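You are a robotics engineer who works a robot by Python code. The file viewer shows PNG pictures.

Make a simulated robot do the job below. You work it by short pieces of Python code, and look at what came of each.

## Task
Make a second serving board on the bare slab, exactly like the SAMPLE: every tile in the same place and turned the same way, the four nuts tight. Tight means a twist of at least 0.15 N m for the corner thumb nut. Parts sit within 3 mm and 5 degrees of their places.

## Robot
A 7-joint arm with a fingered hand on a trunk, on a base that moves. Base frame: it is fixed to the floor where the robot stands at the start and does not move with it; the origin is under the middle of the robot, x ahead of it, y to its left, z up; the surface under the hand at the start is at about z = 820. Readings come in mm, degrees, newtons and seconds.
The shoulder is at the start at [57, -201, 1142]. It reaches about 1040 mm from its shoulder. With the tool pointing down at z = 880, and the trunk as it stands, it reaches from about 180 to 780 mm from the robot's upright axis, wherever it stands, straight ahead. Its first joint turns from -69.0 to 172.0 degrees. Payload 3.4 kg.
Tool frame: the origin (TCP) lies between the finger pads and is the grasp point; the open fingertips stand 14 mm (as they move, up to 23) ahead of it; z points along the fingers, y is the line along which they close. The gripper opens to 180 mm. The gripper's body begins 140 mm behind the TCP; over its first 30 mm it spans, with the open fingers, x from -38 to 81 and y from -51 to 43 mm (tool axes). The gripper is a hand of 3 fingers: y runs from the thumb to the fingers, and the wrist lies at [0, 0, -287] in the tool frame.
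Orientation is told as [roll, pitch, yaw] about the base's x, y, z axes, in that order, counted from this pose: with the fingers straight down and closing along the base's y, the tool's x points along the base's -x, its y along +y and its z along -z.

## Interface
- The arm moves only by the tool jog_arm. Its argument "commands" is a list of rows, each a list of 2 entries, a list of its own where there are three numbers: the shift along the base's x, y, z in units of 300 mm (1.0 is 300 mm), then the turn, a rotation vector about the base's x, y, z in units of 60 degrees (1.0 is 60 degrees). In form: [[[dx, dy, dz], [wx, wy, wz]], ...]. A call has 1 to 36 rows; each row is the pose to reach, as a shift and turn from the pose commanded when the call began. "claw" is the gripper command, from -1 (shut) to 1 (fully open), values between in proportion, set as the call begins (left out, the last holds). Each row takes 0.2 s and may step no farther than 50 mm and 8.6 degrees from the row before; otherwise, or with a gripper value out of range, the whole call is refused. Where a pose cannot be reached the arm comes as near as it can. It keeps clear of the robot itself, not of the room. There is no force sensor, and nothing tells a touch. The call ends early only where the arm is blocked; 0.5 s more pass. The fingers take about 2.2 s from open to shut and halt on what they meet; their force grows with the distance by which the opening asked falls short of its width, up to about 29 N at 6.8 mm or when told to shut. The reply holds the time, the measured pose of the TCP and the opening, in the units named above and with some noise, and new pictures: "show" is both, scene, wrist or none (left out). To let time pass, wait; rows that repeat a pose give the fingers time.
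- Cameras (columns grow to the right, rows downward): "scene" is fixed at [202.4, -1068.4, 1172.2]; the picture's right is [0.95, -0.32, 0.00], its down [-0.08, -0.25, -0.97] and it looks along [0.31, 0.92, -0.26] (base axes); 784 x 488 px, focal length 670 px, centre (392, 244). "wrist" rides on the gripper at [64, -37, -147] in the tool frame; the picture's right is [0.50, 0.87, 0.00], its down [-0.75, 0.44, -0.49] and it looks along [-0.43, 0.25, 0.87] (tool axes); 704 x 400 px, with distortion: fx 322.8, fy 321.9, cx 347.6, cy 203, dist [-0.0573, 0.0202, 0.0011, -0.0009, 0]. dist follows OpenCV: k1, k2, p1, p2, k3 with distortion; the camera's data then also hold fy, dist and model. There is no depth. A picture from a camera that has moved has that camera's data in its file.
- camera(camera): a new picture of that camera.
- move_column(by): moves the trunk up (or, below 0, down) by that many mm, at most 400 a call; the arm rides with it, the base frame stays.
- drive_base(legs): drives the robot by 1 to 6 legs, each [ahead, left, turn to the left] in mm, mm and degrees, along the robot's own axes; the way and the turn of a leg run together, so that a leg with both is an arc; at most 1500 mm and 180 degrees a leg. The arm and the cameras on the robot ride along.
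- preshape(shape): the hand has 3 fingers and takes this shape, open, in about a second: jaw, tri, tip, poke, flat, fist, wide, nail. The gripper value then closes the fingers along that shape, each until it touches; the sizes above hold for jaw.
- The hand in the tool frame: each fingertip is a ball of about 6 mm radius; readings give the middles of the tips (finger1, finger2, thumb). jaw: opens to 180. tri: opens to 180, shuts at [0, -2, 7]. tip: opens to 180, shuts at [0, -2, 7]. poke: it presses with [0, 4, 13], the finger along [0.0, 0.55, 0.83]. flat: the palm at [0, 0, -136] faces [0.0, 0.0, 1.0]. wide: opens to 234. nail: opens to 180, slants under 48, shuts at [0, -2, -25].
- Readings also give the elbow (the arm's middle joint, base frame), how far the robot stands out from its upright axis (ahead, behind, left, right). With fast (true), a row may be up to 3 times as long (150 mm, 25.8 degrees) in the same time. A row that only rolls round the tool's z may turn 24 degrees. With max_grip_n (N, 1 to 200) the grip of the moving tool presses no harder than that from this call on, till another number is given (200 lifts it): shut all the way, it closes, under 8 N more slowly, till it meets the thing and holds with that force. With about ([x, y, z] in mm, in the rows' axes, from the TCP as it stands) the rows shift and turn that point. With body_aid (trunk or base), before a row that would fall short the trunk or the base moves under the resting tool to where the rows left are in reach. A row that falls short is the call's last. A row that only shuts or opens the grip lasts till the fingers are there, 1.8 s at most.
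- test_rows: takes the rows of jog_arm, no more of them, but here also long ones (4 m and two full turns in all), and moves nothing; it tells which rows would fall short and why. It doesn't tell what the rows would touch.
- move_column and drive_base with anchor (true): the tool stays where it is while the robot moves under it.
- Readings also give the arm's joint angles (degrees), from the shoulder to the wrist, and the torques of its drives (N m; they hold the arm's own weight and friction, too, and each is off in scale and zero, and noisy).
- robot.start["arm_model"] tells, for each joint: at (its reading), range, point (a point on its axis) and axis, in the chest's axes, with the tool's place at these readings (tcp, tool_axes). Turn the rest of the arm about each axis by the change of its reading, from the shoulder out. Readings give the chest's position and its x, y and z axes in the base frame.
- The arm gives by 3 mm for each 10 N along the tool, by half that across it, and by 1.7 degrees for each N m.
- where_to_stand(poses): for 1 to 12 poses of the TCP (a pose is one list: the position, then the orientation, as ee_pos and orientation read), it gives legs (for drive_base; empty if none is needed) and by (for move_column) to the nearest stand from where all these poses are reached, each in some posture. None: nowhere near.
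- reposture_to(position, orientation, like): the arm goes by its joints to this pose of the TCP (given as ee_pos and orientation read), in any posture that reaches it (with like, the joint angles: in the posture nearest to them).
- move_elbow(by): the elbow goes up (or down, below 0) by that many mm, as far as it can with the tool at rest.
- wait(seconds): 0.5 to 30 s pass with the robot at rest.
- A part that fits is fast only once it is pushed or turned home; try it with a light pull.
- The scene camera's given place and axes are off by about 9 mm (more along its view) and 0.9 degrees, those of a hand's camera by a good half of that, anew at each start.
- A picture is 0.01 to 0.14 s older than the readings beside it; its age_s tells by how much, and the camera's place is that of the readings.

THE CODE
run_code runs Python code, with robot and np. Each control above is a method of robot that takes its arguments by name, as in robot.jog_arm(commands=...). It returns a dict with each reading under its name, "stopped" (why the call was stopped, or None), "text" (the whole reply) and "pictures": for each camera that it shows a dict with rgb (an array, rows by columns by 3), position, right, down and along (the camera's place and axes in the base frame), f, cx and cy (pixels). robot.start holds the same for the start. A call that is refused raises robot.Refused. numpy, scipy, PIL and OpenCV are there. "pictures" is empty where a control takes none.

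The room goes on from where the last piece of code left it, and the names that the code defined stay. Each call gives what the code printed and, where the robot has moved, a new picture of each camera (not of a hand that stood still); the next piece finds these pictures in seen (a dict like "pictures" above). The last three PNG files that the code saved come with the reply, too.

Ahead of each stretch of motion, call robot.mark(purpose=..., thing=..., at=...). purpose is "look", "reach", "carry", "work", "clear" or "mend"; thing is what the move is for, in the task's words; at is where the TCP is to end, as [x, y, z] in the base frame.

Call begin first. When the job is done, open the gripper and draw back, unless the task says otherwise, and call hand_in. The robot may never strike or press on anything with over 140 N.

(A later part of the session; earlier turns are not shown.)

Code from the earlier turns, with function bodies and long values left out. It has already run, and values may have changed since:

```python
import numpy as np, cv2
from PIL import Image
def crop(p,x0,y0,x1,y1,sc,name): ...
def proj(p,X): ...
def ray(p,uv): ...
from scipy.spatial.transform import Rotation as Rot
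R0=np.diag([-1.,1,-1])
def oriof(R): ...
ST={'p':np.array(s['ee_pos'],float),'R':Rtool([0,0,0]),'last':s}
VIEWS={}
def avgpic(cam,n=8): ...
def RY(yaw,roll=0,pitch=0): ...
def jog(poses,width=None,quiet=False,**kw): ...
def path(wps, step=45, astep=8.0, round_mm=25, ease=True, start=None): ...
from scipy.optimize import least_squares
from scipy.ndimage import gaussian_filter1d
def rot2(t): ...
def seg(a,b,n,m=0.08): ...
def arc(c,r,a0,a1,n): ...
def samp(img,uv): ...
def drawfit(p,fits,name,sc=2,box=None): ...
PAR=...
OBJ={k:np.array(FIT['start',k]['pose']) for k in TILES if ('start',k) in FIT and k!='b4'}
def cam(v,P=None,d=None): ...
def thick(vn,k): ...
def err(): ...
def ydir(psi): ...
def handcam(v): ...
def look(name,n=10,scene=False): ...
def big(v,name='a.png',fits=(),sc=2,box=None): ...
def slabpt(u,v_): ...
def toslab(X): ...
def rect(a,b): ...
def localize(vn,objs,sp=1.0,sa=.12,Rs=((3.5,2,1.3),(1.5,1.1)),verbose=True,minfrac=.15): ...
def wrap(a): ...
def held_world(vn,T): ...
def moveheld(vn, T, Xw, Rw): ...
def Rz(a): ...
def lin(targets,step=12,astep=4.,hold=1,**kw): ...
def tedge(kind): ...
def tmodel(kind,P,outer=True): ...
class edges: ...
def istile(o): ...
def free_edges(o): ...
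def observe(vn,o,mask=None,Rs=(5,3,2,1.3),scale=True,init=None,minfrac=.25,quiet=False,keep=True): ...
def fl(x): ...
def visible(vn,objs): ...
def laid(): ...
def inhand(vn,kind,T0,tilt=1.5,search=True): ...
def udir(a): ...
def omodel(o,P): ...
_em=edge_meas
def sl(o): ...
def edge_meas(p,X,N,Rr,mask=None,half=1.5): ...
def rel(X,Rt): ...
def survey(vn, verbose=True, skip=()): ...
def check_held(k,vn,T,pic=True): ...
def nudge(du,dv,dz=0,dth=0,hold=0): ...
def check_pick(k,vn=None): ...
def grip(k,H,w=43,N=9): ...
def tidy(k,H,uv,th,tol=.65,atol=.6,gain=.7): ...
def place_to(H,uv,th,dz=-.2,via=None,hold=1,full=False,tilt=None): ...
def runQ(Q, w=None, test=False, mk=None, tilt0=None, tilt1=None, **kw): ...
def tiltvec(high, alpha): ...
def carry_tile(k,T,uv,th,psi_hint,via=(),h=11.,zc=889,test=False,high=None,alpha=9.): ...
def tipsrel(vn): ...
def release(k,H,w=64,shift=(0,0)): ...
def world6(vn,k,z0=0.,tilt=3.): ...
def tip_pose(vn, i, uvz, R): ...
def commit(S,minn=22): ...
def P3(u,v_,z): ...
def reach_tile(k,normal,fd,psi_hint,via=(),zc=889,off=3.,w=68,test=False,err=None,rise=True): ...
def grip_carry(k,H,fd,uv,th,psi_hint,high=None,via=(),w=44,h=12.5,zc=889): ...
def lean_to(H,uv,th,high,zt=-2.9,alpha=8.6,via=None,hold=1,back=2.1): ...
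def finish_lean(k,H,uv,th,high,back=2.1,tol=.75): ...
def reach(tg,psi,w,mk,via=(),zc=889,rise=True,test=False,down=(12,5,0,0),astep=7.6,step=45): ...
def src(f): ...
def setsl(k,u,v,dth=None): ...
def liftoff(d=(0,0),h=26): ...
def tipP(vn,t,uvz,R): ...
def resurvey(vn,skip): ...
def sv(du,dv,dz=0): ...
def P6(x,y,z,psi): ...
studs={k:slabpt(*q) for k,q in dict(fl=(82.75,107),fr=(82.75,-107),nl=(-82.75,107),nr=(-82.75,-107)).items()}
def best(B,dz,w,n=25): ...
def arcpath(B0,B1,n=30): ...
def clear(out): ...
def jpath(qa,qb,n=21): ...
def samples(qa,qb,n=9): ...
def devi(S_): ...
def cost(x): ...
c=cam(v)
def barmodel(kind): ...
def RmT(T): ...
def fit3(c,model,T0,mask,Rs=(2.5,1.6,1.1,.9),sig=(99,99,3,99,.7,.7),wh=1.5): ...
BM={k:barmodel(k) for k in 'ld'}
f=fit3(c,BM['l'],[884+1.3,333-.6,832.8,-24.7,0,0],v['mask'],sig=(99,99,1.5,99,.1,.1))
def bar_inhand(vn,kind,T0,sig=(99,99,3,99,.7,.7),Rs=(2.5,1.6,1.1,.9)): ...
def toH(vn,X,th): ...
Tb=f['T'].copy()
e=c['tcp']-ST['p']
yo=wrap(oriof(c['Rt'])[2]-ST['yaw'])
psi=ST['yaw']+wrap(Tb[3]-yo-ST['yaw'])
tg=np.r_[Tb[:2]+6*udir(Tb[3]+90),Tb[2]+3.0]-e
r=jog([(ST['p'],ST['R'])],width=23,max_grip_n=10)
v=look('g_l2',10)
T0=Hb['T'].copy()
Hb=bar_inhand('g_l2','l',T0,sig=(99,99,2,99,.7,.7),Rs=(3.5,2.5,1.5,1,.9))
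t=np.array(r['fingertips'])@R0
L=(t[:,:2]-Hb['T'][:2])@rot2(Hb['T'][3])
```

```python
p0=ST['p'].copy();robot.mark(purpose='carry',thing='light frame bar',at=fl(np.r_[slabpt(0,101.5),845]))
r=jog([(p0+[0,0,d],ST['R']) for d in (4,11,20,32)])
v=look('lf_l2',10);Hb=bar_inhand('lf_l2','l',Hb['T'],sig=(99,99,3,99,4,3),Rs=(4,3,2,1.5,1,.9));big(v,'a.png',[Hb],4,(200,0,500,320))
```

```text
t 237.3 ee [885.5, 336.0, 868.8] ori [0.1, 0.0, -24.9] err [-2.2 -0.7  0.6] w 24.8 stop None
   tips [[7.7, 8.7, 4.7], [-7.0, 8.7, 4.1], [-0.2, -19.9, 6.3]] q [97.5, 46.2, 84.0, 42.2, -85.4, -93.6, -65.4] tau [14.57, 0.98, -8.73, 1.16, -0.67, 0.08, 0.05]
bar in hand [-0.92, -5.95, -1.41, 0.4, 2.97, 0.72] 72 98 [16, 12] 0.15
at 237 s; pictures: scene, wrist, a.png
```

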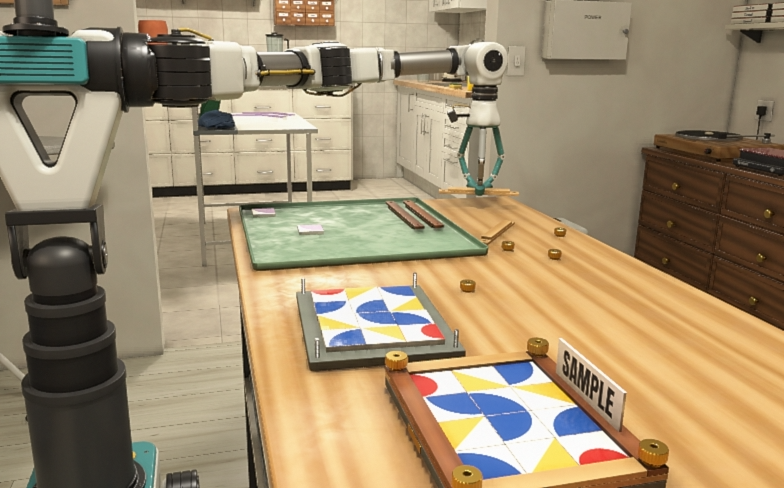

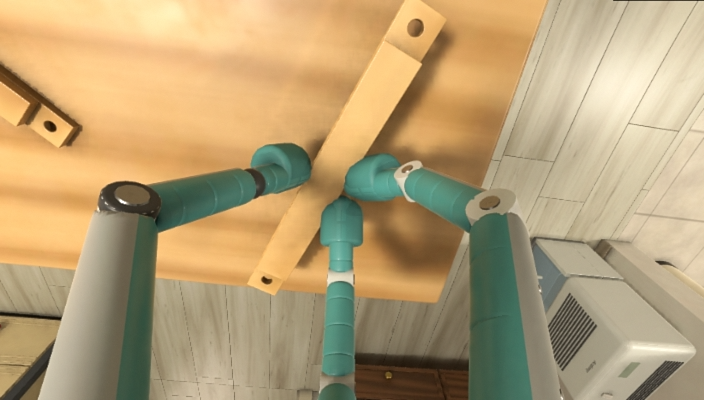

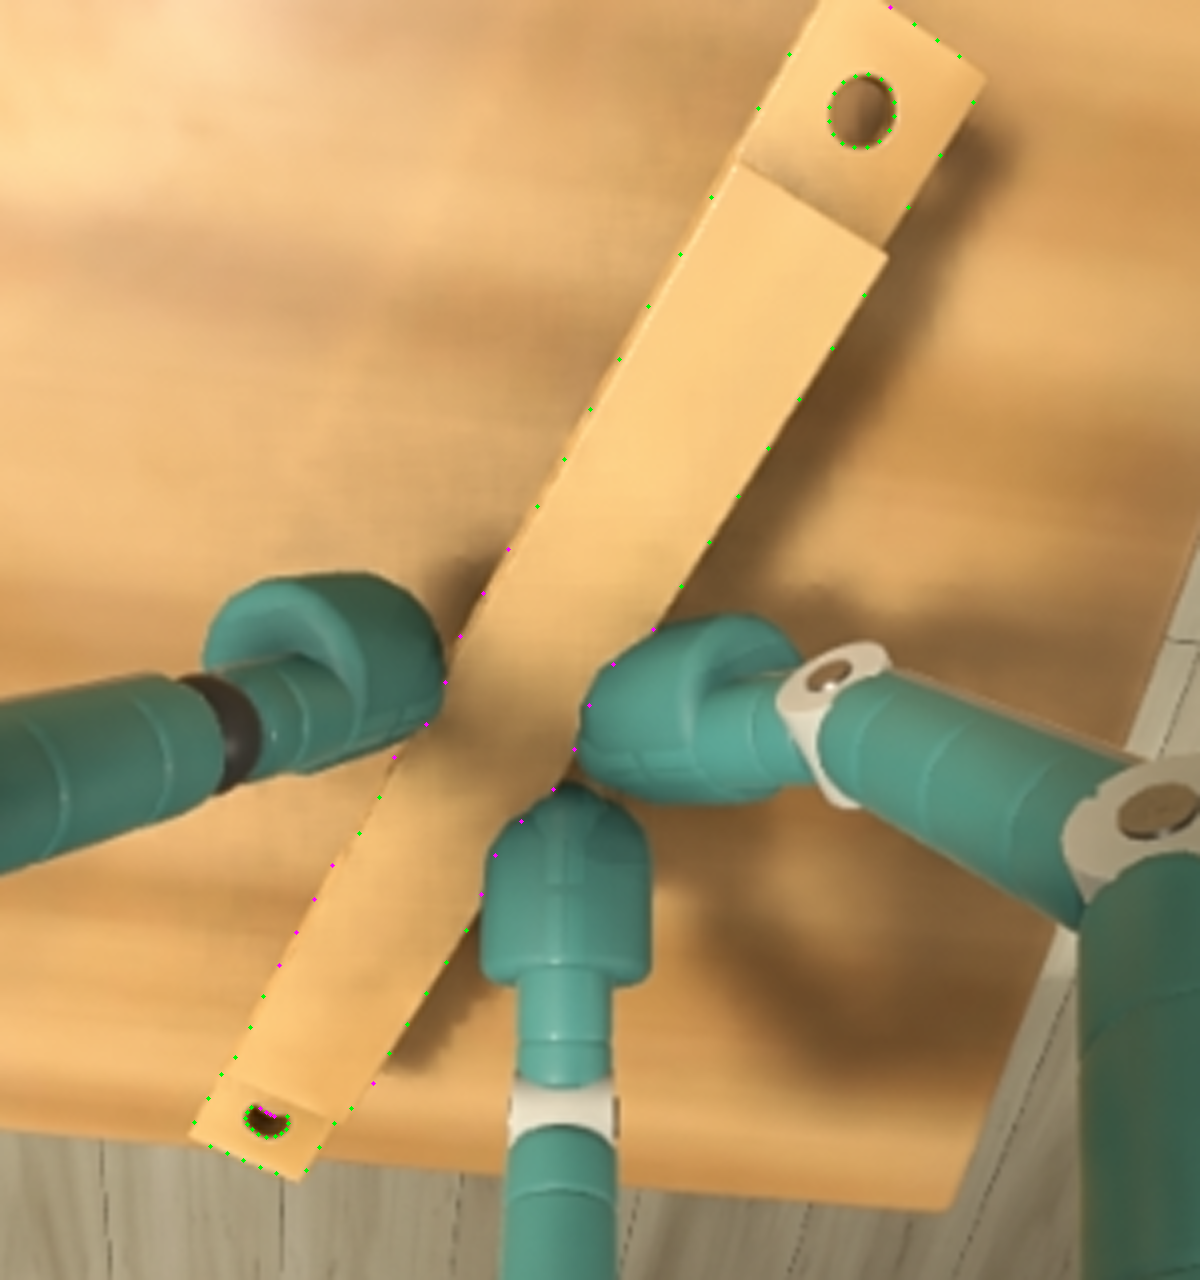

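```python
def carry_bar(T,uv,th,psi_hint,via,name,zb=866.,zc=905,err=np.zeros(3),test=False,pre=()):
    # th: the bar's yaw in the slab frame; zb: height of the bar's underside at the hover
    Rw=Rz(OBJ['slab'][2]+th);RH=Rw@RmT(T).T;psi=psi_hint+wrap(OBJ['slab'][2]+th-T[3]-psi_hint)
    rv=Rot.from_matrix(RH@Rz(psi).T).as_rotvec()
    tg=np.r_[slabpt(*uv),zb+12]-RH@T[:3]-err;p=ST['p'];y=ST['yaw']
    p0=p+[0,0,pre[-1]] if len(pre) else p
    pts=[np.r_[p[:2],max(zc-12,p0[2]+4)]]+[np.r_[q,zc] for q in via]+[np.r_[tg[:2],zc-5]]
    Ls=np.r_[0,np.cumsum([np.linalg.norm(pts[i+1]-pts[i]) for i in range(len(pts)-1)])]
    wps=[(q,y+(psi-y)*l/Ls[-1]) for q,l in zip(pts,Ls)]+[(tg+[0,0,4],psi)]
    Q=path(wps,round_mm=18,step=40,astep=6.8,start=(p0,y));Q=np.vstack([np.r_[p+[0,0,d],y] for d in pre]+[Q,np.r_[tg,psi],np.r_[tg,psi]])
    return runQ(Q,None,test,('carry',name,tg-[0,0,zb-842]),tilt1=rv)
def check_bar(vn,kind,T,pic=True,sig=(99,99,3,99,3,2),skip=()):
    v=look(vn,12);Hb=bar_inhand(vn,kind,T,sig=sig,Rs=(3,2,1.5,1,.9))
    # mask the bar itself for the landmarks
    hc=handcam(v);a=93.5 if kind=='l' else 118.;R=RmT(Hb['T'])
    C=np.array([[x,y,z] for x in(-a,a) for y in(-11.5,11.5) for z in(0,-12)])@R.T+Hb['T'][:3]
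    m=v['mask'].astype(np.uint8);v['mask0']=v['mask'].copy();cv2.fillConvexPoly(m,cv2.convexHull(proj(hc,C).astype(np.int32)),1);v['mask']=m>0
    F,S=survey(vn,skip=skip);v['maskb']=v['mask'];v['mask']=v['mask0']
    Hb['vn']=vn;Hb['S']=S;Hb['kind']=kind;bar_report(Hb)
    if pic: big(v,fits=[Hb]+list(F.values()))
    return Hb
def bar_report(Hb):
    X,Rt=held_world(Hb['vn'],Hb['T']);a=82.75 if Hb['kind']=='l' else 107.;zu=-12. if Hb['kind']=='l' else -6.;out=[]
    for s_ in (-1,1):
        P=X+Rt@[s_*a,0,zu];uv=toslab(P);st=np.sign(uv)*[82.75,107];out.append(np.r_[uv-st,P[2]-858]);print('   hole at stud',st,'off (u,v,above stud top)',out[-1].round(2))
    print('   bar',rel(X,Rt).round(2),'tilt uv',(rot2(-OBJ['slab'][2])@np.degrees(Rt[:2,2])).round(2));Hb['off']=np.array(out)
r=carry_bar(Hb['T'],(0,107),180,-186,[(700,120)],'light frame bar')
Hb=check_bar('hp_l2','l',Hb['T'])
```

```text
t 244.5 ee [451.9, -183.4, 878.8] ori [-2.9, -0.8, 173.1] err [ 2.   0.3 -0.3] w 23.2 stop None
   tips [[11.1, 10.3, 6.2], [-10.9, 9.9, 6.7], [0.3, -19.6, 6.9]] q [100.5, 85.2, 82.3, 112.9, -93.1, -96.8, -13.4] tau [-6.41, -0.34, -10.74, 0.8, -0.55, 0.09, 0.01]
bar in hand [0.01, -6.08, -0.37, 1.53, 7.0, 0.96] 73 98 [16, 13] 0.26
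hp_l2 d [ 0.66  0.59 -1.96 -0.44  0.57 -0.03] tcp-cmd [ 2.43  0.7  -2.22] ori [ -2.33  -1.35 173.08] {'slab': 58, 'b2': 12, 'b6': 22, 'y4': 9, 'y1': 21, 'b5': 8, 'r1': 31, 'y3': 20, 'b3': 32} cost 191.7
    b6 [47.6, 71.1, -0.8] n22 | y1 [47.3, 23.3, -0.6] n21 | r1 [48.9, -72.6, -0.3] n32 | y3 [-47.9, -23.4, -0.7] n20 | b3 [-48.6, 24.7, -0.5] n32
   hole at stud [ 82.75 107.  ] off (u,v,above stud top) [1.3  1.73 6.07]
   hole at stud [-82.75 107.  ] off (u,v,above stud top) [ 1.34 -1.56  7.55]
   bar [   1.41  108.06   33.77 -178.86] tilt uv [0.42 4.66]
at 245 s; pictures: scene, wrist, a.png
```

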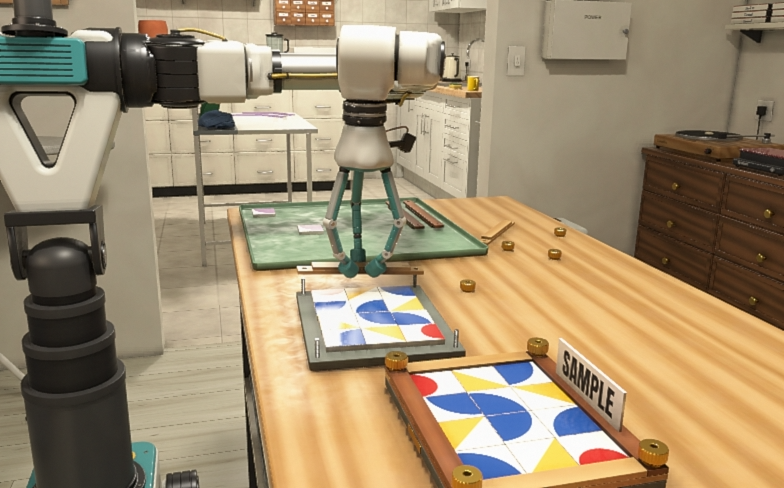

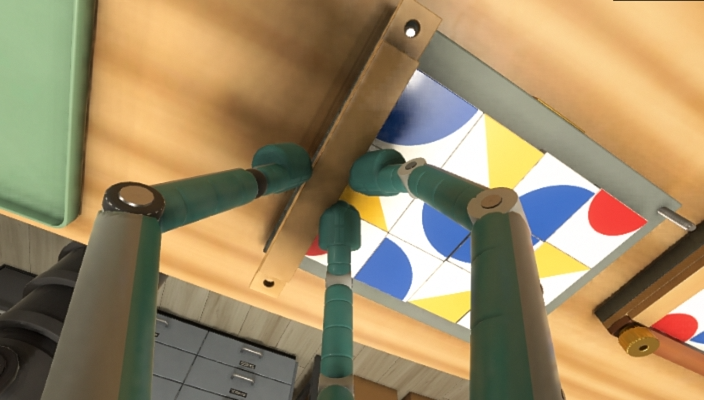

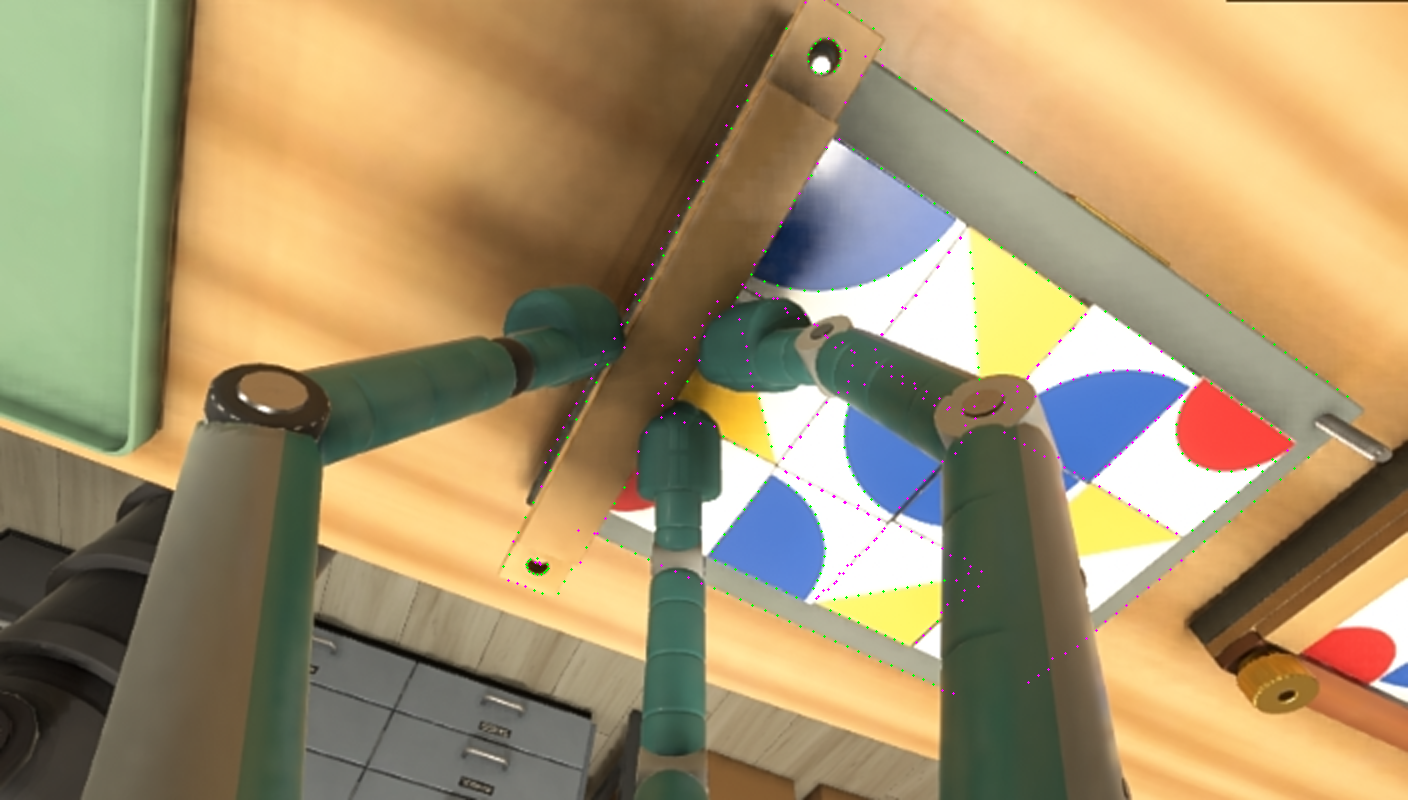

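```python
v=VIEWS['hp_l2'];hc=handcam(v)
def wire(v,T,kind,name,box,sc,gam=.8):
    hc=handcam(v);R=RmT(T);x0,y0,x1,y1=box
    im=cv2.resize(np.clip(255*(v['rgb'][y0:y1,x0:x1]/255.)**gam,0,255).astype(np.uint8),None,fx=sc,fy=sc,interpolation=cv2.INTER_CUBIC);raw=im.copy()
    a=82.75 if kind=='l' else 107;b=a-10.85
    if kind=='l': Ls=[[(-b,s*10,0),(b,s*10,0)] for s in(-1,1)]+[[(-a-10,s*10,-12),(a+10,s*10,-12)] for s in(-1,)]+[[(s*b,-10,0),(s*b,10,0)] for s in(-1,1)]+[[(s*b,-10,-6),(s*(a+10),-10,-6),(s*(a+10),10,-6),(s*b,10,-6)] for s in(-1,1)]
    else: Ls=[[(-a-10,-10,0),(a+10,-10,0),(a+10,10,0),(-a-10,10,0),(-a-10,-10,0)],[(-b,-10,-12),(b,-10,-12)]]
    zt=-6 if kind=='l' else 0
    for s in(-1,1):
        for z in (zt,zt-6): Ls.append([(s*a+3.5*np.cos(t),3.5*np.sin(t),z) for t in np.linspace(0,6.283,20)])
    for L in Ls:
        L=np.array(L,float);L=np.vstack([L[i]+(L[i+1]-L[i])*np.linspace(0,1,8)[:,None] for i in range(len(L)-1)])
        u=(proj(hc,L@R.T+T[:3])-[x0,y0]+.5)*sc-.5;cv2.polylines(im,[(u*16).astype(np.int32)],False,(0,0,255),1,cv2.LINE_AA,4)
    Image.fromarray(np.hstack([raw,im])).save(name)
wire(v,Hb['T'],'l','a.png',(340,0,460,130),7);wire(v,Hb['T'],'l','b.png',(235,180,345,310),7)
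sc=avgpic('scene',10);crop(sc,285,240,440,310,9,'c.png')
```

```text
at 245 s; pictures: a.png, b.png, c.png
```

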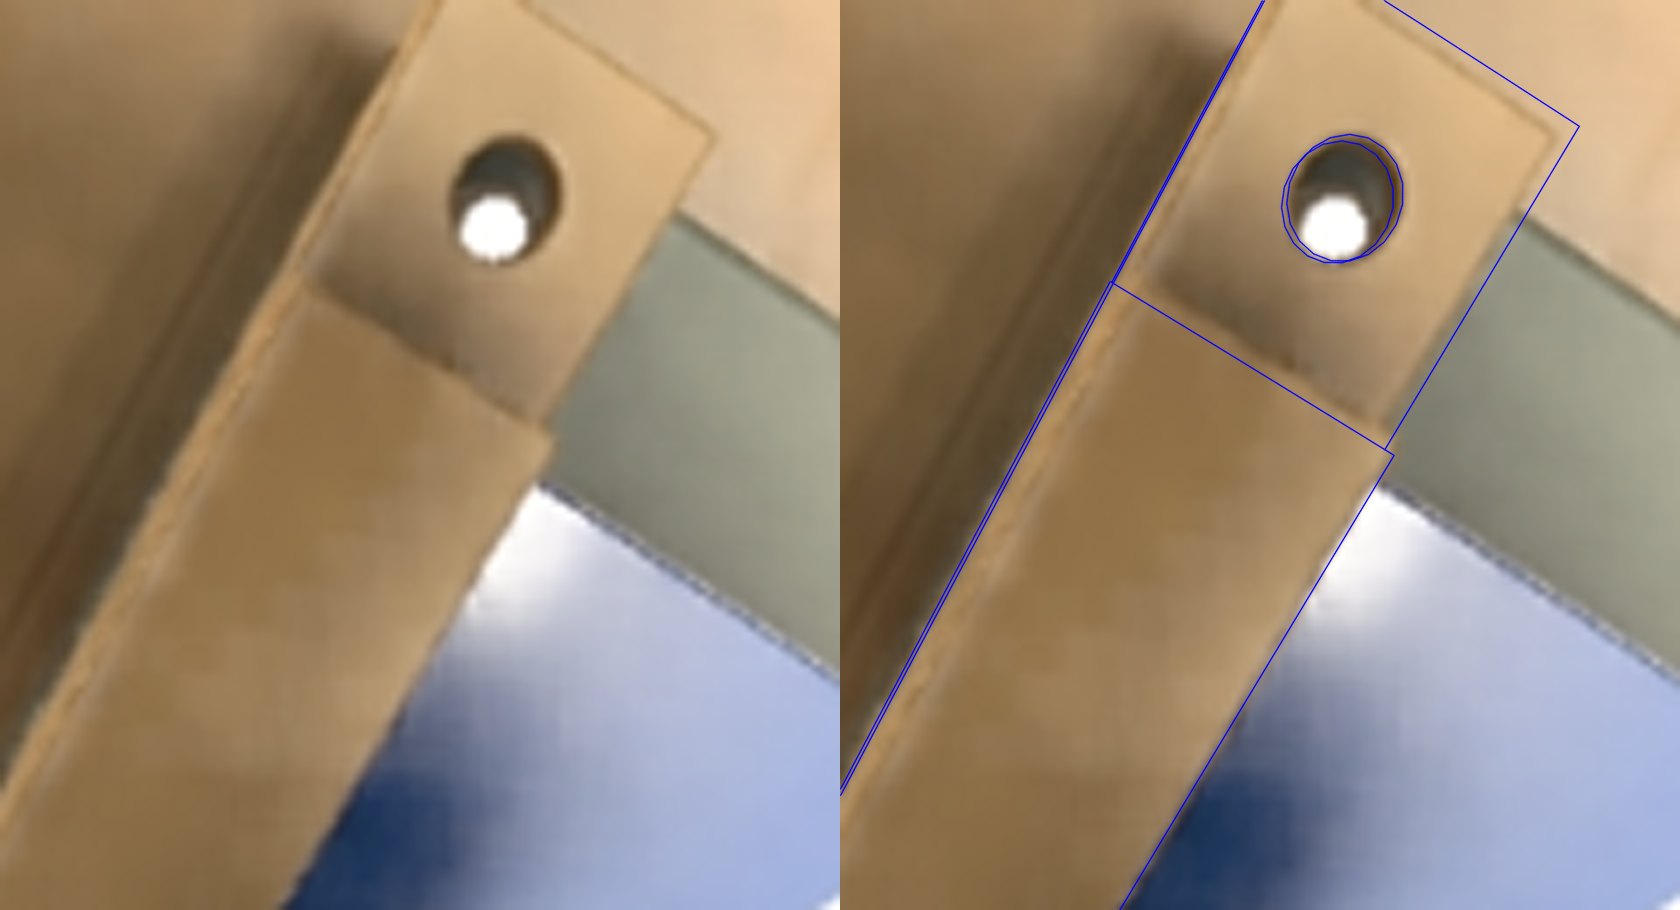

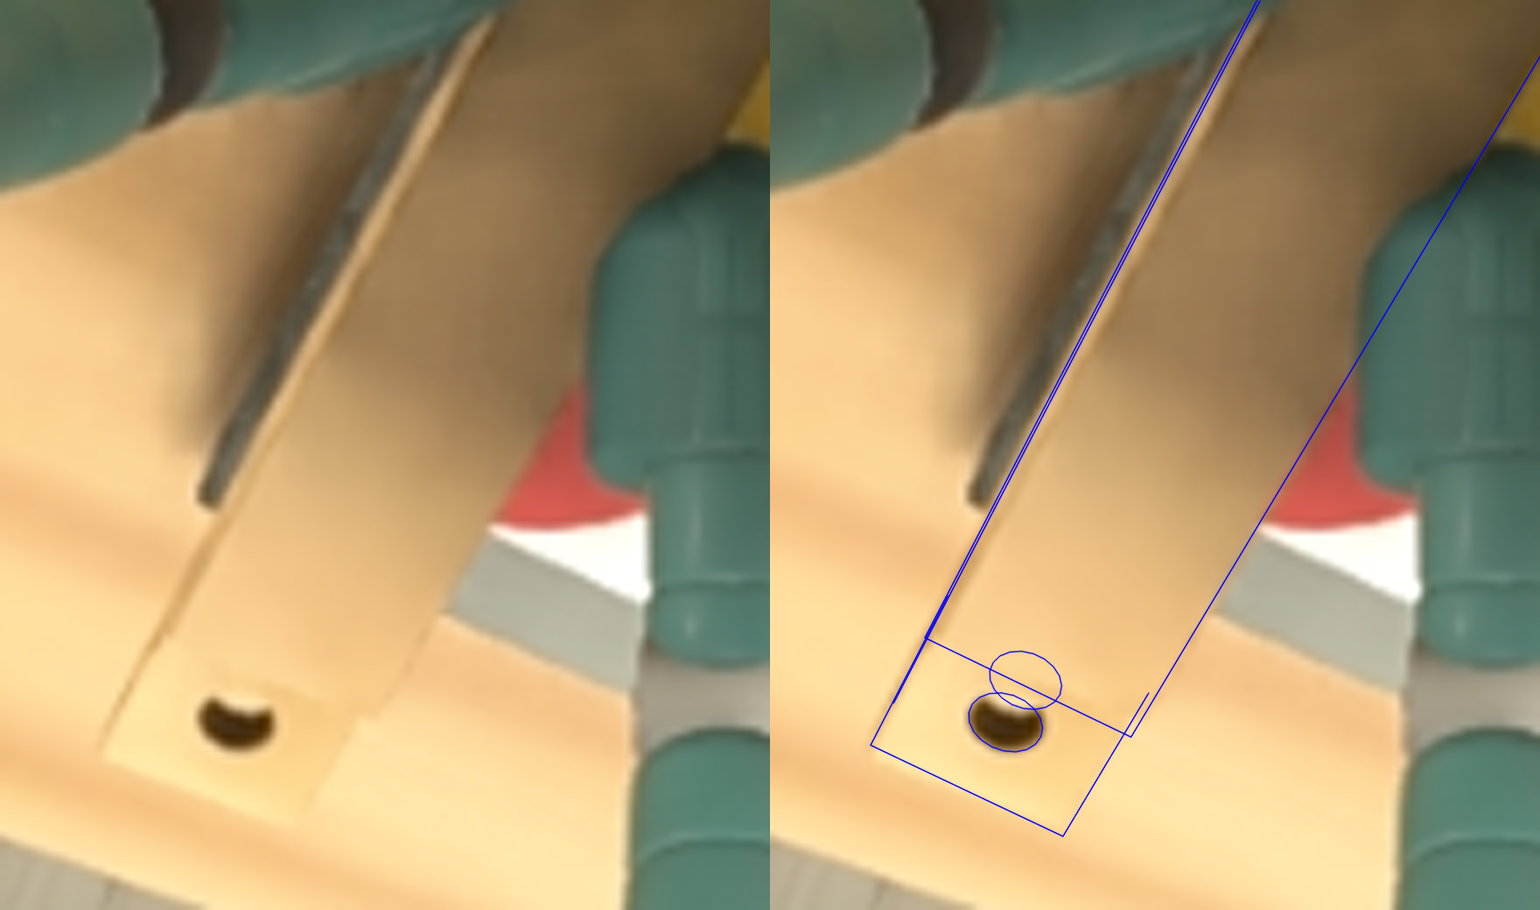

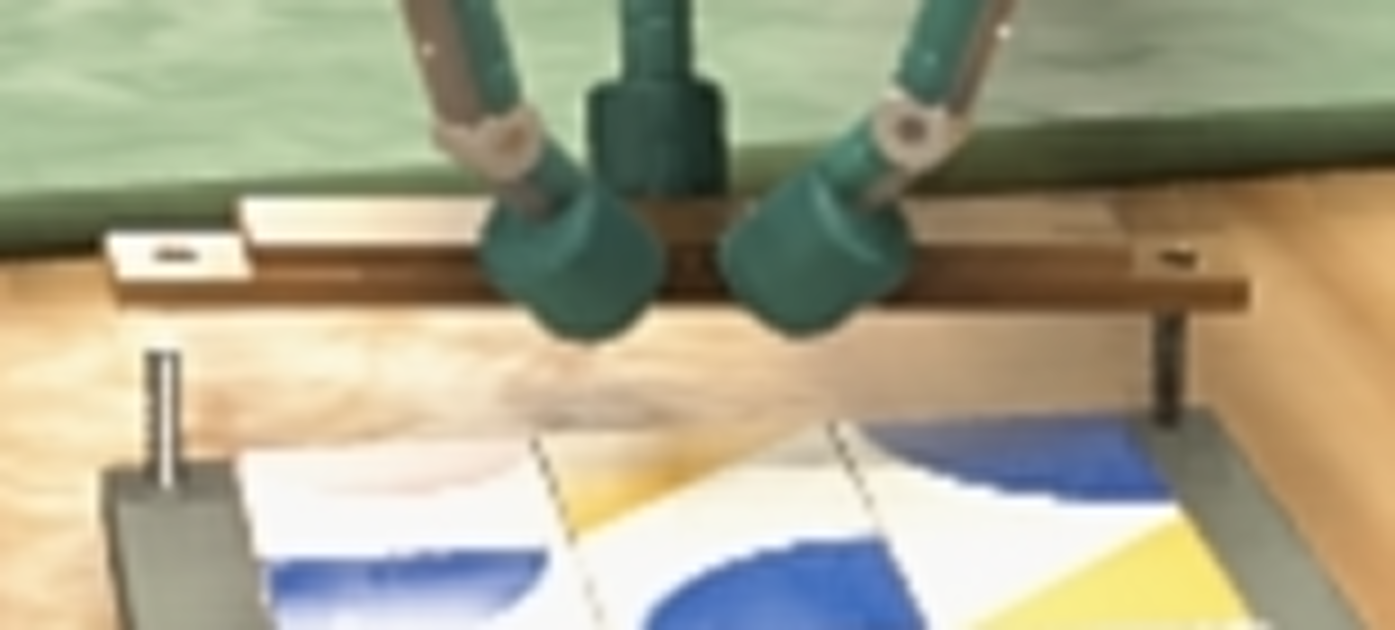

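```python
def imedge(c,X,Tn,Rpx,mask=None,half=1.5,smin=5.):
    # search along the image normal of each 3D edge sample; returns measured points, normals, ok
    u=proj(c,X);t=proj(c,X+Tn*.5)-u;ln=np.linalg.norm(t,axis=1,keepdims=True);t=t/np.maximum(ln,1e-9);n=np.c_[t[:,1],-t[:,0]]
    s=np.arange(-Rpx-2,Rpx+2.01,.1);img=c['rgb'].astype(np.float32);acc=0;hp=np.broadcast_to(half,len(X))[:,None]*ln*2
    for k in np.linspace(-1,1,7): acc=acc+samp(img,u[:,None]+k*hp[:,None]*t[:,None]+s[None,:,None]*n[:,None])
    acc=gaussian_filter1d(acc/7,3.5,axis=1,mode='nearest');g=np.linalg.norm(np.gradient(acc,.1,axis=1),axis=2)
    i=(g*np.exp(-.5*(s/Rpx)**2)*(abs(s)<=Rpx)).argmax(1);off=np.zeros(len(X));st=np.zeros(len(X))
    for k in range(len(X)):
        j=i[k]
        while 0<j<len(s)-1 and max(g[k,j-1],g[k,j+1])>g[k,j]: j+=1 if g[k,j+1]>g[k,j-1] else -1
        th=.6*g[k,j];a=b=j
        while a>0 and th<g[k,a-1]<=g[k,a]: a-=1
        while b<len(s)-1 and th<g[k,b+1]<=g[k,b]: b+=1
        w=g[k,a:b+1]-th;off[k]=(w*s[a:b+1]).sum()/(w.sum()+1e-9);st[k]=g[k,j]
    m=u+off[:,None]*n;H_,W_=c['rgb'].shape[:2]
    ok=(m[:,0]>3)&(m[:,0]<W_-4)&(m[:,1]>3)&(m[:,1]<H_-4)&(st>smin)&(abs(off)<Rpx+.3)&(ln[:,0]>.08)
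    if mask is not None:
        ui=np.clip(m.round().astype(int),0,[W_-1,H_-1]);ok&=~mask[ui[:,1],ui[:,0]]
    return m,n,ok,st
def smask(p):
    hsv=cv2.cvtColor(p['rgb'],cv2.COLOR_RGB2HSV).astype(int)
    m=((hsv[...,0]>=72)&(hsv[...,0]<=96)&(hsv[...,1]>80)).astype(np.uint8);m=cv2.morphologyEx(m,cv2.MORPH_OPEN,np.ones((2,2),np.uint8))
    return cv2.dilate(m,np.ones((5,5),np.uint8))>0
def pattern3(keys):
    Xs=[];Ts=[]
    for k in keys:
        M,N=tmodel(k[0],PAR);sel=np.arange(len(M))>=36;M=M[sel];N=N[sel];Rm=rot2(OBJ[k][2])
        Xs.append(np.c_[M@Rm.T+OBJ[k][:2],np.full(len(M),PAR['zl'])]);n=N@Rm.T;Ts.append(np.c_[-n[:,1],n[:,0],0*n[:,0]])
    return np.vstack(Xs),np.vstack(Ts)
def scam(p,d):
    q=dict(p);Rr=Rot.from_rotvec(np.radians(d[3:])).as_matrix();q['position']=np.array(p['position'])+d[:3]
    for k in('right','down','along'): q[k]=Rr@np.array(p[k])
    return q
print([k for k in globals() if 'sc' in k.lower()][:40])
# first guess from the stud tops and bases, picked by eye in the zoomed picture
crop(sc,285,265,475,375,8,'a.png')
for k,q in studs.items(): print(k,proj(sc,np.r_[q,858]).round(1),proj(sc,np.r_[q,835]).round(1))
```

```text
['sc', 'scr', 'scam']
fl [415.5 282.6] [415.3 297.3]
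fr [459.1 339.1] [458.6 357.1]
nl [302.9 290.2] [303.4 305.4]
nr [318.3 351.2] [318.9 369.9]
at 245 s; pictures: a.png
```

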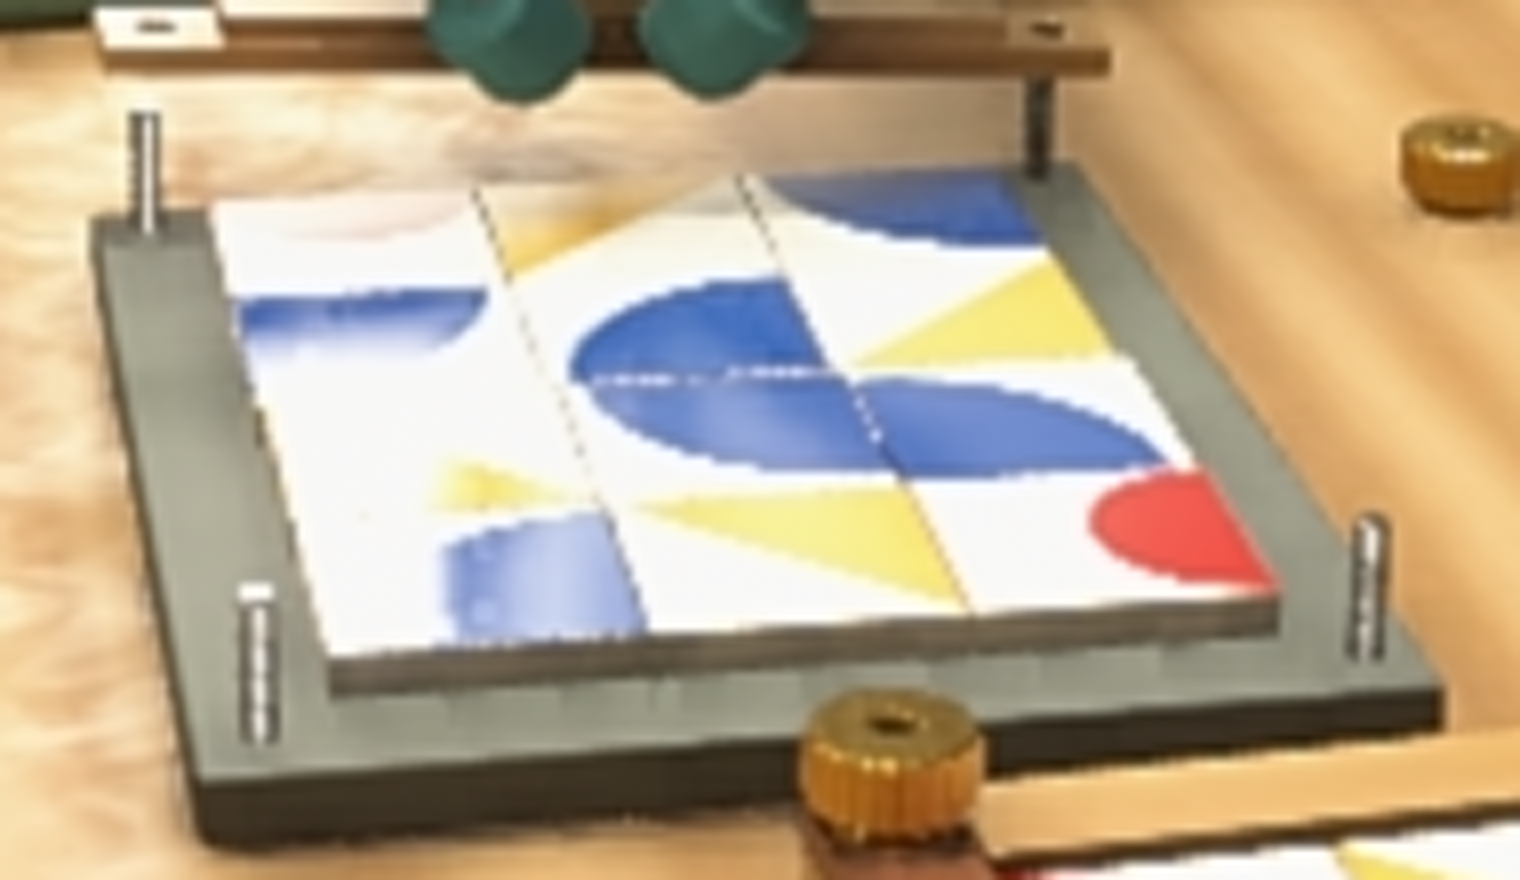

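```python
obs=dict(nl=(303.0,293.1),nr=(317.0,356.5),fr=(455.1,346.2),fl=(414.25,286.1))
Xs=np.array([np.r_[studs[k],835] for k in obs]);U=np.array(list(obs.values()))
sg=np.r_[9,9,9,1,1,1.]
d=least_squares(lambda d:np.r_[(proj(scam(sc,d),Xs)-U).ravel()/.3,d/sg],np.zeros(6)).x;print(d.round(2),(proj(scam(sc,d),Xs)-U).round(2).tolist())
def line3(a,b,n,m=.06):
    a=np.array(a,float);b=np.array(b,float);t=np.linspace(m,1-m,n)[:,None];return a+(b-a)*t,np.tile((b-a)/np.linalg.norm(b-a),(n,1))
def S3(u,v_,z): return np.r_[slabpt(u,v_),z]
parts=[pattern3(['b6','y1','b5','r1','y4','b2','b1','y2','b4'])]
hu,hv=92.6,116.7
parts+=[line3(S3(-hu,-hv,835),S3(hu,-hv,835),30),line3(S3(hu,-hv,834.8),S3(hu,hv,834.8),25),line3(S3(-hu,hv,834.8),S3(-75,hv,834.8),4,.2),line3(S3(-72,-96.5,843),S3(72,-96.5,843),24),line3(S3(-72,-96.5,835),S3(72,-96.5,835),24)]
Xc=np.vstack([p[0] for p in parts]);Tc=np.vstack([p[1] for p in parts]);pid=np.concatenate([np.full(len(p[0]),i) for i,p in enumerate(parts)])
for Rpx in (2,1.3,1):
    c=scam(sc,d);m,n,ok,st=imedge(c,Xc,Tc,Rpx,smask(sc))
    def res(d):
        e=((proj(scam(sc,d),Xc[ok])-m[ok])*n[ok]).sum(1);e=np.sign(e)*.3*np.sqrt(np.log1p((e/.3)**2));return np.r_[e/.25,d/sg,(proj(scam(sc,d),Xs)-U).ravel()/.25]
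    d=least_squares(res,d).x
e=((proj(scam(sc,d),Xc)-m)*n).sum(1);print(d.round(2),[(int((ok&(pid==i)).sum()),round(float(np.median(e[ok&(pid==i)])),2)) for i in range(len(parts))]);SD=d.copy()
drawfit(sc,[dict(uv=m,good=ok&(abs(e)<.5)),dict(uv=proj(scam(sc,d),np.array([np.r_[studs[k],z] for k in studs for z in(835,858)])),good=np.zeros(8,bool))],'a.png',8,(285,265,475,375))
```

```text
[ 2.49 -8.37  2.63 -1.11 -0.31  0.44] [[0.08, -0.22], [-0.09, 0.19], [0.13, -0.22], [-0.12, 0.26]]
[ 0.24 -4.23  4.82 -1.37 -0.59  0.34] [(112, 0.03), (30, 0.17), (25, 0.03), (4, 0.18), (24, 0.33), (24, -0.48)]
at 245 s; pictures: a.png
```

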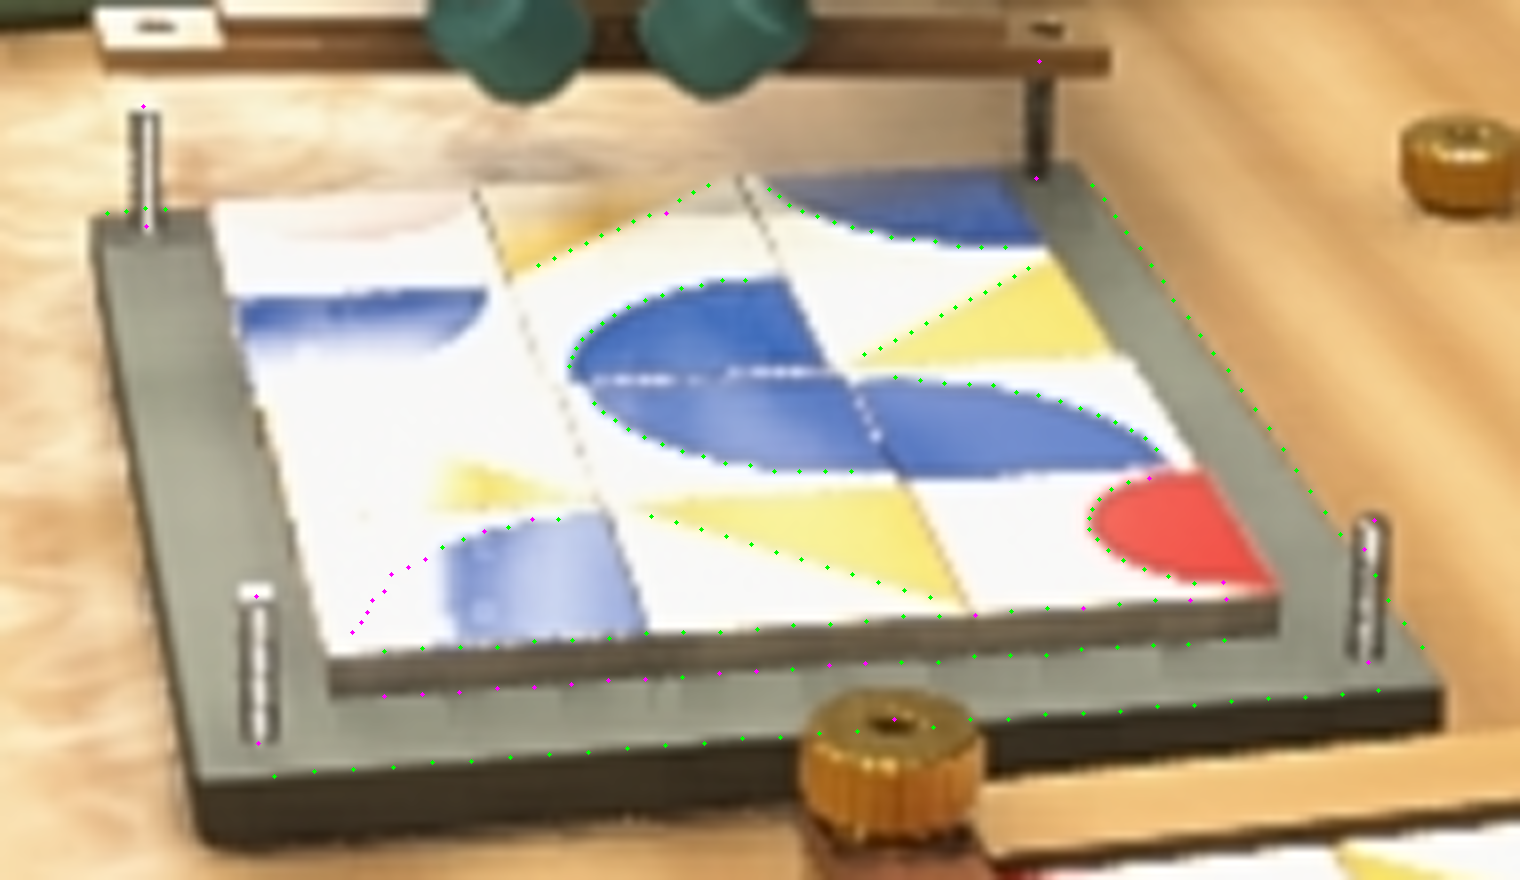

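```python
def baredges(kind):
    a=82.75 if kind=='l' else 107.;b=a-10.85;e=a+10;w=9.9;E=[]
    zt,zb=(-6.,-12.) if kind=='l' else (0.,-6.)
    boxes=[((-b,-w,-12),(b,w,0)),((-e,-w,zb),(e,w,zt))]
    def add(p,q,n,n1,n2,tag,m=.08):
        X,T=line3(p,q,n,m);E.append((X,T,np.tile(n1,(n,1)),np.tile(n2,(n,1)),np.full(n,1.5),np.full(n,tag)))
    up=(0,0,1);dn=(0,0,-1)
    for s in(-1,1):
        sd=(0,s,0);en=(s,0,0)
        add((-b,s*w,-.1),(b,s*w,-.1),30,up,sd,1,.03);add((-b,s*w,-11.9),(b,s*w,-11.9),30,dn,sd,2,.03)
        for t in(-1,1):
            add((t*(b+2),s*w,zt-.1),(t*e,s*w,zt-.1),4,up,sd,3,.15);add((t*(b+2),s*w,zb+.1),(t*e,s*w,zb+.1),4,dn,sd,3,.15)
            add((t*(e-.1),s*w,zt),(t*(e-.1),s*w,zb),2,(t,0,0),sd,4,.4)
        add((s*(e-.1),-w,zt-.1),(s*(e-.1),w,zt-.1),5,up,en,5,.2)
        if kind=='l': add((s*b,-w,-.1),(s*b,w,-.1),5,up,en,6,.2)
        t=np.radians(np.arange(0,360,22.5));X=np.c_[s*a+3.5*np.cos(t),3.5*np.sin(t),np.full(16,zt)]
        E.append((X,np.c_[-np.sin(t),np.cos(t),0*t],np.tile(up,(16,1)),np.tile(up,(16,1)),np.full(16,.3),np.full(16,7+(s>0))))
    return [np.concatenate([q[i] for q in E]) for i in range(6)]+[boxes]
BE={k:baredges(k) for k in 'ld'}
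def fitbar(cams,kind,T0,Rs=(2.5,1.6,1.1,1.),sig=(99,99,99,99,5,5)):
    # cams: list of (camera, mask, weight, use holes); T in world: x,y,z,yaw, then tilts about the bar's own x and y
    X,Tn,N1,N2,hf,tag,boxes=BE[kind];T0=np.array(T0,float);T=T0.copy();sig=np.array(sig,float)
    Rm=lambda T:Rot.from_euler('ZYX',[T[3],T[5],T[4]],degrees=True).as_matrix()
    for Rp in Rs:
        R=Rm(T);D=[]
        for c,mask,wt,holes in cams:
            o=(c['position']-T[:3])@R;dv=o-X;dn=dv/np.linalg.norm(dv,axis=1,keepdims=True)
            f1=(dn*N1).sum(1);f2=(dn*N2).sum(1);vis=(f1>.06)|(f2>.06)
            vis&=~((f1>.0)&(f2>.0)&(np.minimum(f1,f2)<.13))   # inner edge too close to a silhouette
            for lo,hi in boxes:
                lo=np.array(lo)+.35;hi=np.array(hi)-.35;t1=(lo-X)/dn;t2=(hi-X)/dn
                tn=np.minimum(t1,t2).max(1);tf=np.maximum(t1,t2).min(1);vis&=~((tf>np.maximum(tn,0)+.3))
            if not holes: vis&=tag<7
            m,n,ok,st=imedge(c,X@R.T+T[:3],Tn@R.T,Rp,mask,hf);ok&=vis;D.append((c,m,n,ok,wt*np.where(tag>=7,1.5,1),vis))
        def errs(T): R=Rm(T);return [((proj(c,X@R.T+T[:3])-m)*n).sum(1) for c,m,n,ok,wt,vis in D]
        def res(T):
            fs=.15+.12*Rp;out=[(np.sign(e)*fs*np.sqrt(np.log1p((e/fs)**2))*d[4])[d[3]] for e,d in zip(errs(T),D)]
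            return np.concatenate(out+[(T-T0)/sig*.5])
        T=least_squares(res,T).x
    F=[dict(uv=d[1][d[5]],good=(d[3]&(abs(e)<.6))[d[5]],e=e,ok=d[3]) for e,d in zip(errs(T),D)]
    return T,Rm(T),F
for k,q in dict(b6=(47.6,71.2,-.5),y1=(47.2,23.3,-.4),b5=(48.3,-24.4,-.2),r1=(48.6,-72.6,0),y4=(-.6,72.6,-.1),b2=(-.7,24.5,-.4),b1=(.5,-24,0),y2=(.6,-72.4,.1),r2=(-48.6,72.6,-.2),b3=(-48.7,24.5,-.3),y3=(-47.8,-23.6,-.5),b4=(-47.8,-72.4,-.2)).items(): setsl(k,*q)
def tilts(R): return np.degrees([np.arcsin(R[2,1]),-np.arcsin(R[2,0])])
def bar_both(vn,kind,Tw,pic=True,skip=(),scene=True,Rs=(2.5,1.6,1.1,1.),zoom=True):
    v=VIEWS[vn];v.setdefault('mask0',v['mask'].copy());v['d']=np.zeros(6)
    if 'scene' not in v: v['scene']=avgpic('scene',10)
    sc=scam(v['scene'],SD);sm=smask(sc);a=93.5 if kind=='l' else 118.
    for it in range(2):
        R=Rot.from_euler('ZYX',[Tw[3],Tw[5],Tw[4]],degrees=True).as_matrix()
        C=np.array([[x,y,z] for x in(-a,a) for y in(-11.5,11.5) for z in(0,-12)])@R.T+Tw[:3]
        m=v['mask0'].astype(np.uint8);cv2.fillConvexPoly(m,cv2.convexHull(proj(cam(v),C).astype(np.int32)),1);v['mask']=(m>0)|extramask(v)
        FL=localize(vn,['slab']+[k for k in visible(vn,laid()) if k not in skip],verbose=it==1);v['mask']=v['mask0']
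        c=cam(v);Tw,R,F=fitbar([(c,v['mask0'],1,True)]+([(sc,sm,.8,False)] if scene else []),kind,Tw,Rs=Rs if it==0 else Rs[-2:])
    RH=c['Rt']@R0;Rh=RH.T@R;yaw=np.degrees(np.arctan2(Rh[1,0],Rh[0,0]));e=Rot.from_matrix(Rh@Rz(-yaw)).as_euler('xyz',degrees=True)
    Hb=dict(T=np.r_[RH.T@(Tw[:3]-c['tcp']),yaw+e[2],e[0],e[1]],Tw=Tw,vn=vn,kind=kind,F=F)
    print('   in hand',Hb['T'].round(2).tolist(),[f"{f['good'].sum()}/{len(f['good'])}" for f in F]);bar_report(Hb)
    if pic:
        big(v,'a.png',[F[0]]+list(FL.values()))
        if scene: drawfit(sc,[F[1]],'b.png',7,(280,245,480,380))
    return Hb
def extramask(v):
    m=np.zeros(v['rgb'].shape[:2],np.uint8)
    # the grey outer shells of the two near fingers
    t=v['tips'];k=(np.linalg.norm(t[2,:2])-19.6)
    cv2.fillPoly(m,[np.array([(100-1.4*k,180),(165-1.6*k,180),(160-1.6*k,400),(36-1.4*k,400)],np.int32),np.array([(465+1.6*k,185),(532+1.8*k,185),(568+1.8*k,400),(468+1.2*k,400)],np.int32)],1)
    return m>0
VIEWS['hp_l2']['scene']=sc
X,Rt=held_world('hp_l2',Hb['T'])
Hb=bar_both('hp_l2','l',np.r_[X+[0,0,-1.5],OBJ['slab'][2]+181,0,-2.9],Rs=(3.5,2.5,1.6,1.1,1.))
wire(VIEWS['hp_l2'],Hb['T'],'l','c.png',(340,0,460,130),7)
```

```text
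hp_l2 d [ 0.53  0.54 -1.7  -0.38  0.46  0.  ] tcp-cmd [ 2.3   0.65 -1.96] ori [ -2.41  -1.24 173.11] {'slab': 57, 'b2': 12, 'b6': 22, 'y4': 9, 'y1': 20, 'b5': 8, 'r1': 32, 'y3': 18, 'b3': 32} cost 120.2
   in hand [-0.98, -4.89, -3.13, 1.08, 0.36, -1.69] ['102/132', '56/128']
   hole at stud [ 82.75 107.  ] off (u,v,above stud top) [1.48 1.54 0.06]
   hole at stud [-82.75 107.  ] off (u,v,above stud top) [ 1.71 -0.86  8.41]
   bar [   2.2   106.91   31.21 -179.17] tilt uv [ 2.92 -2.06]
at 245 s; pictures: a.png, b.png, c.png
```

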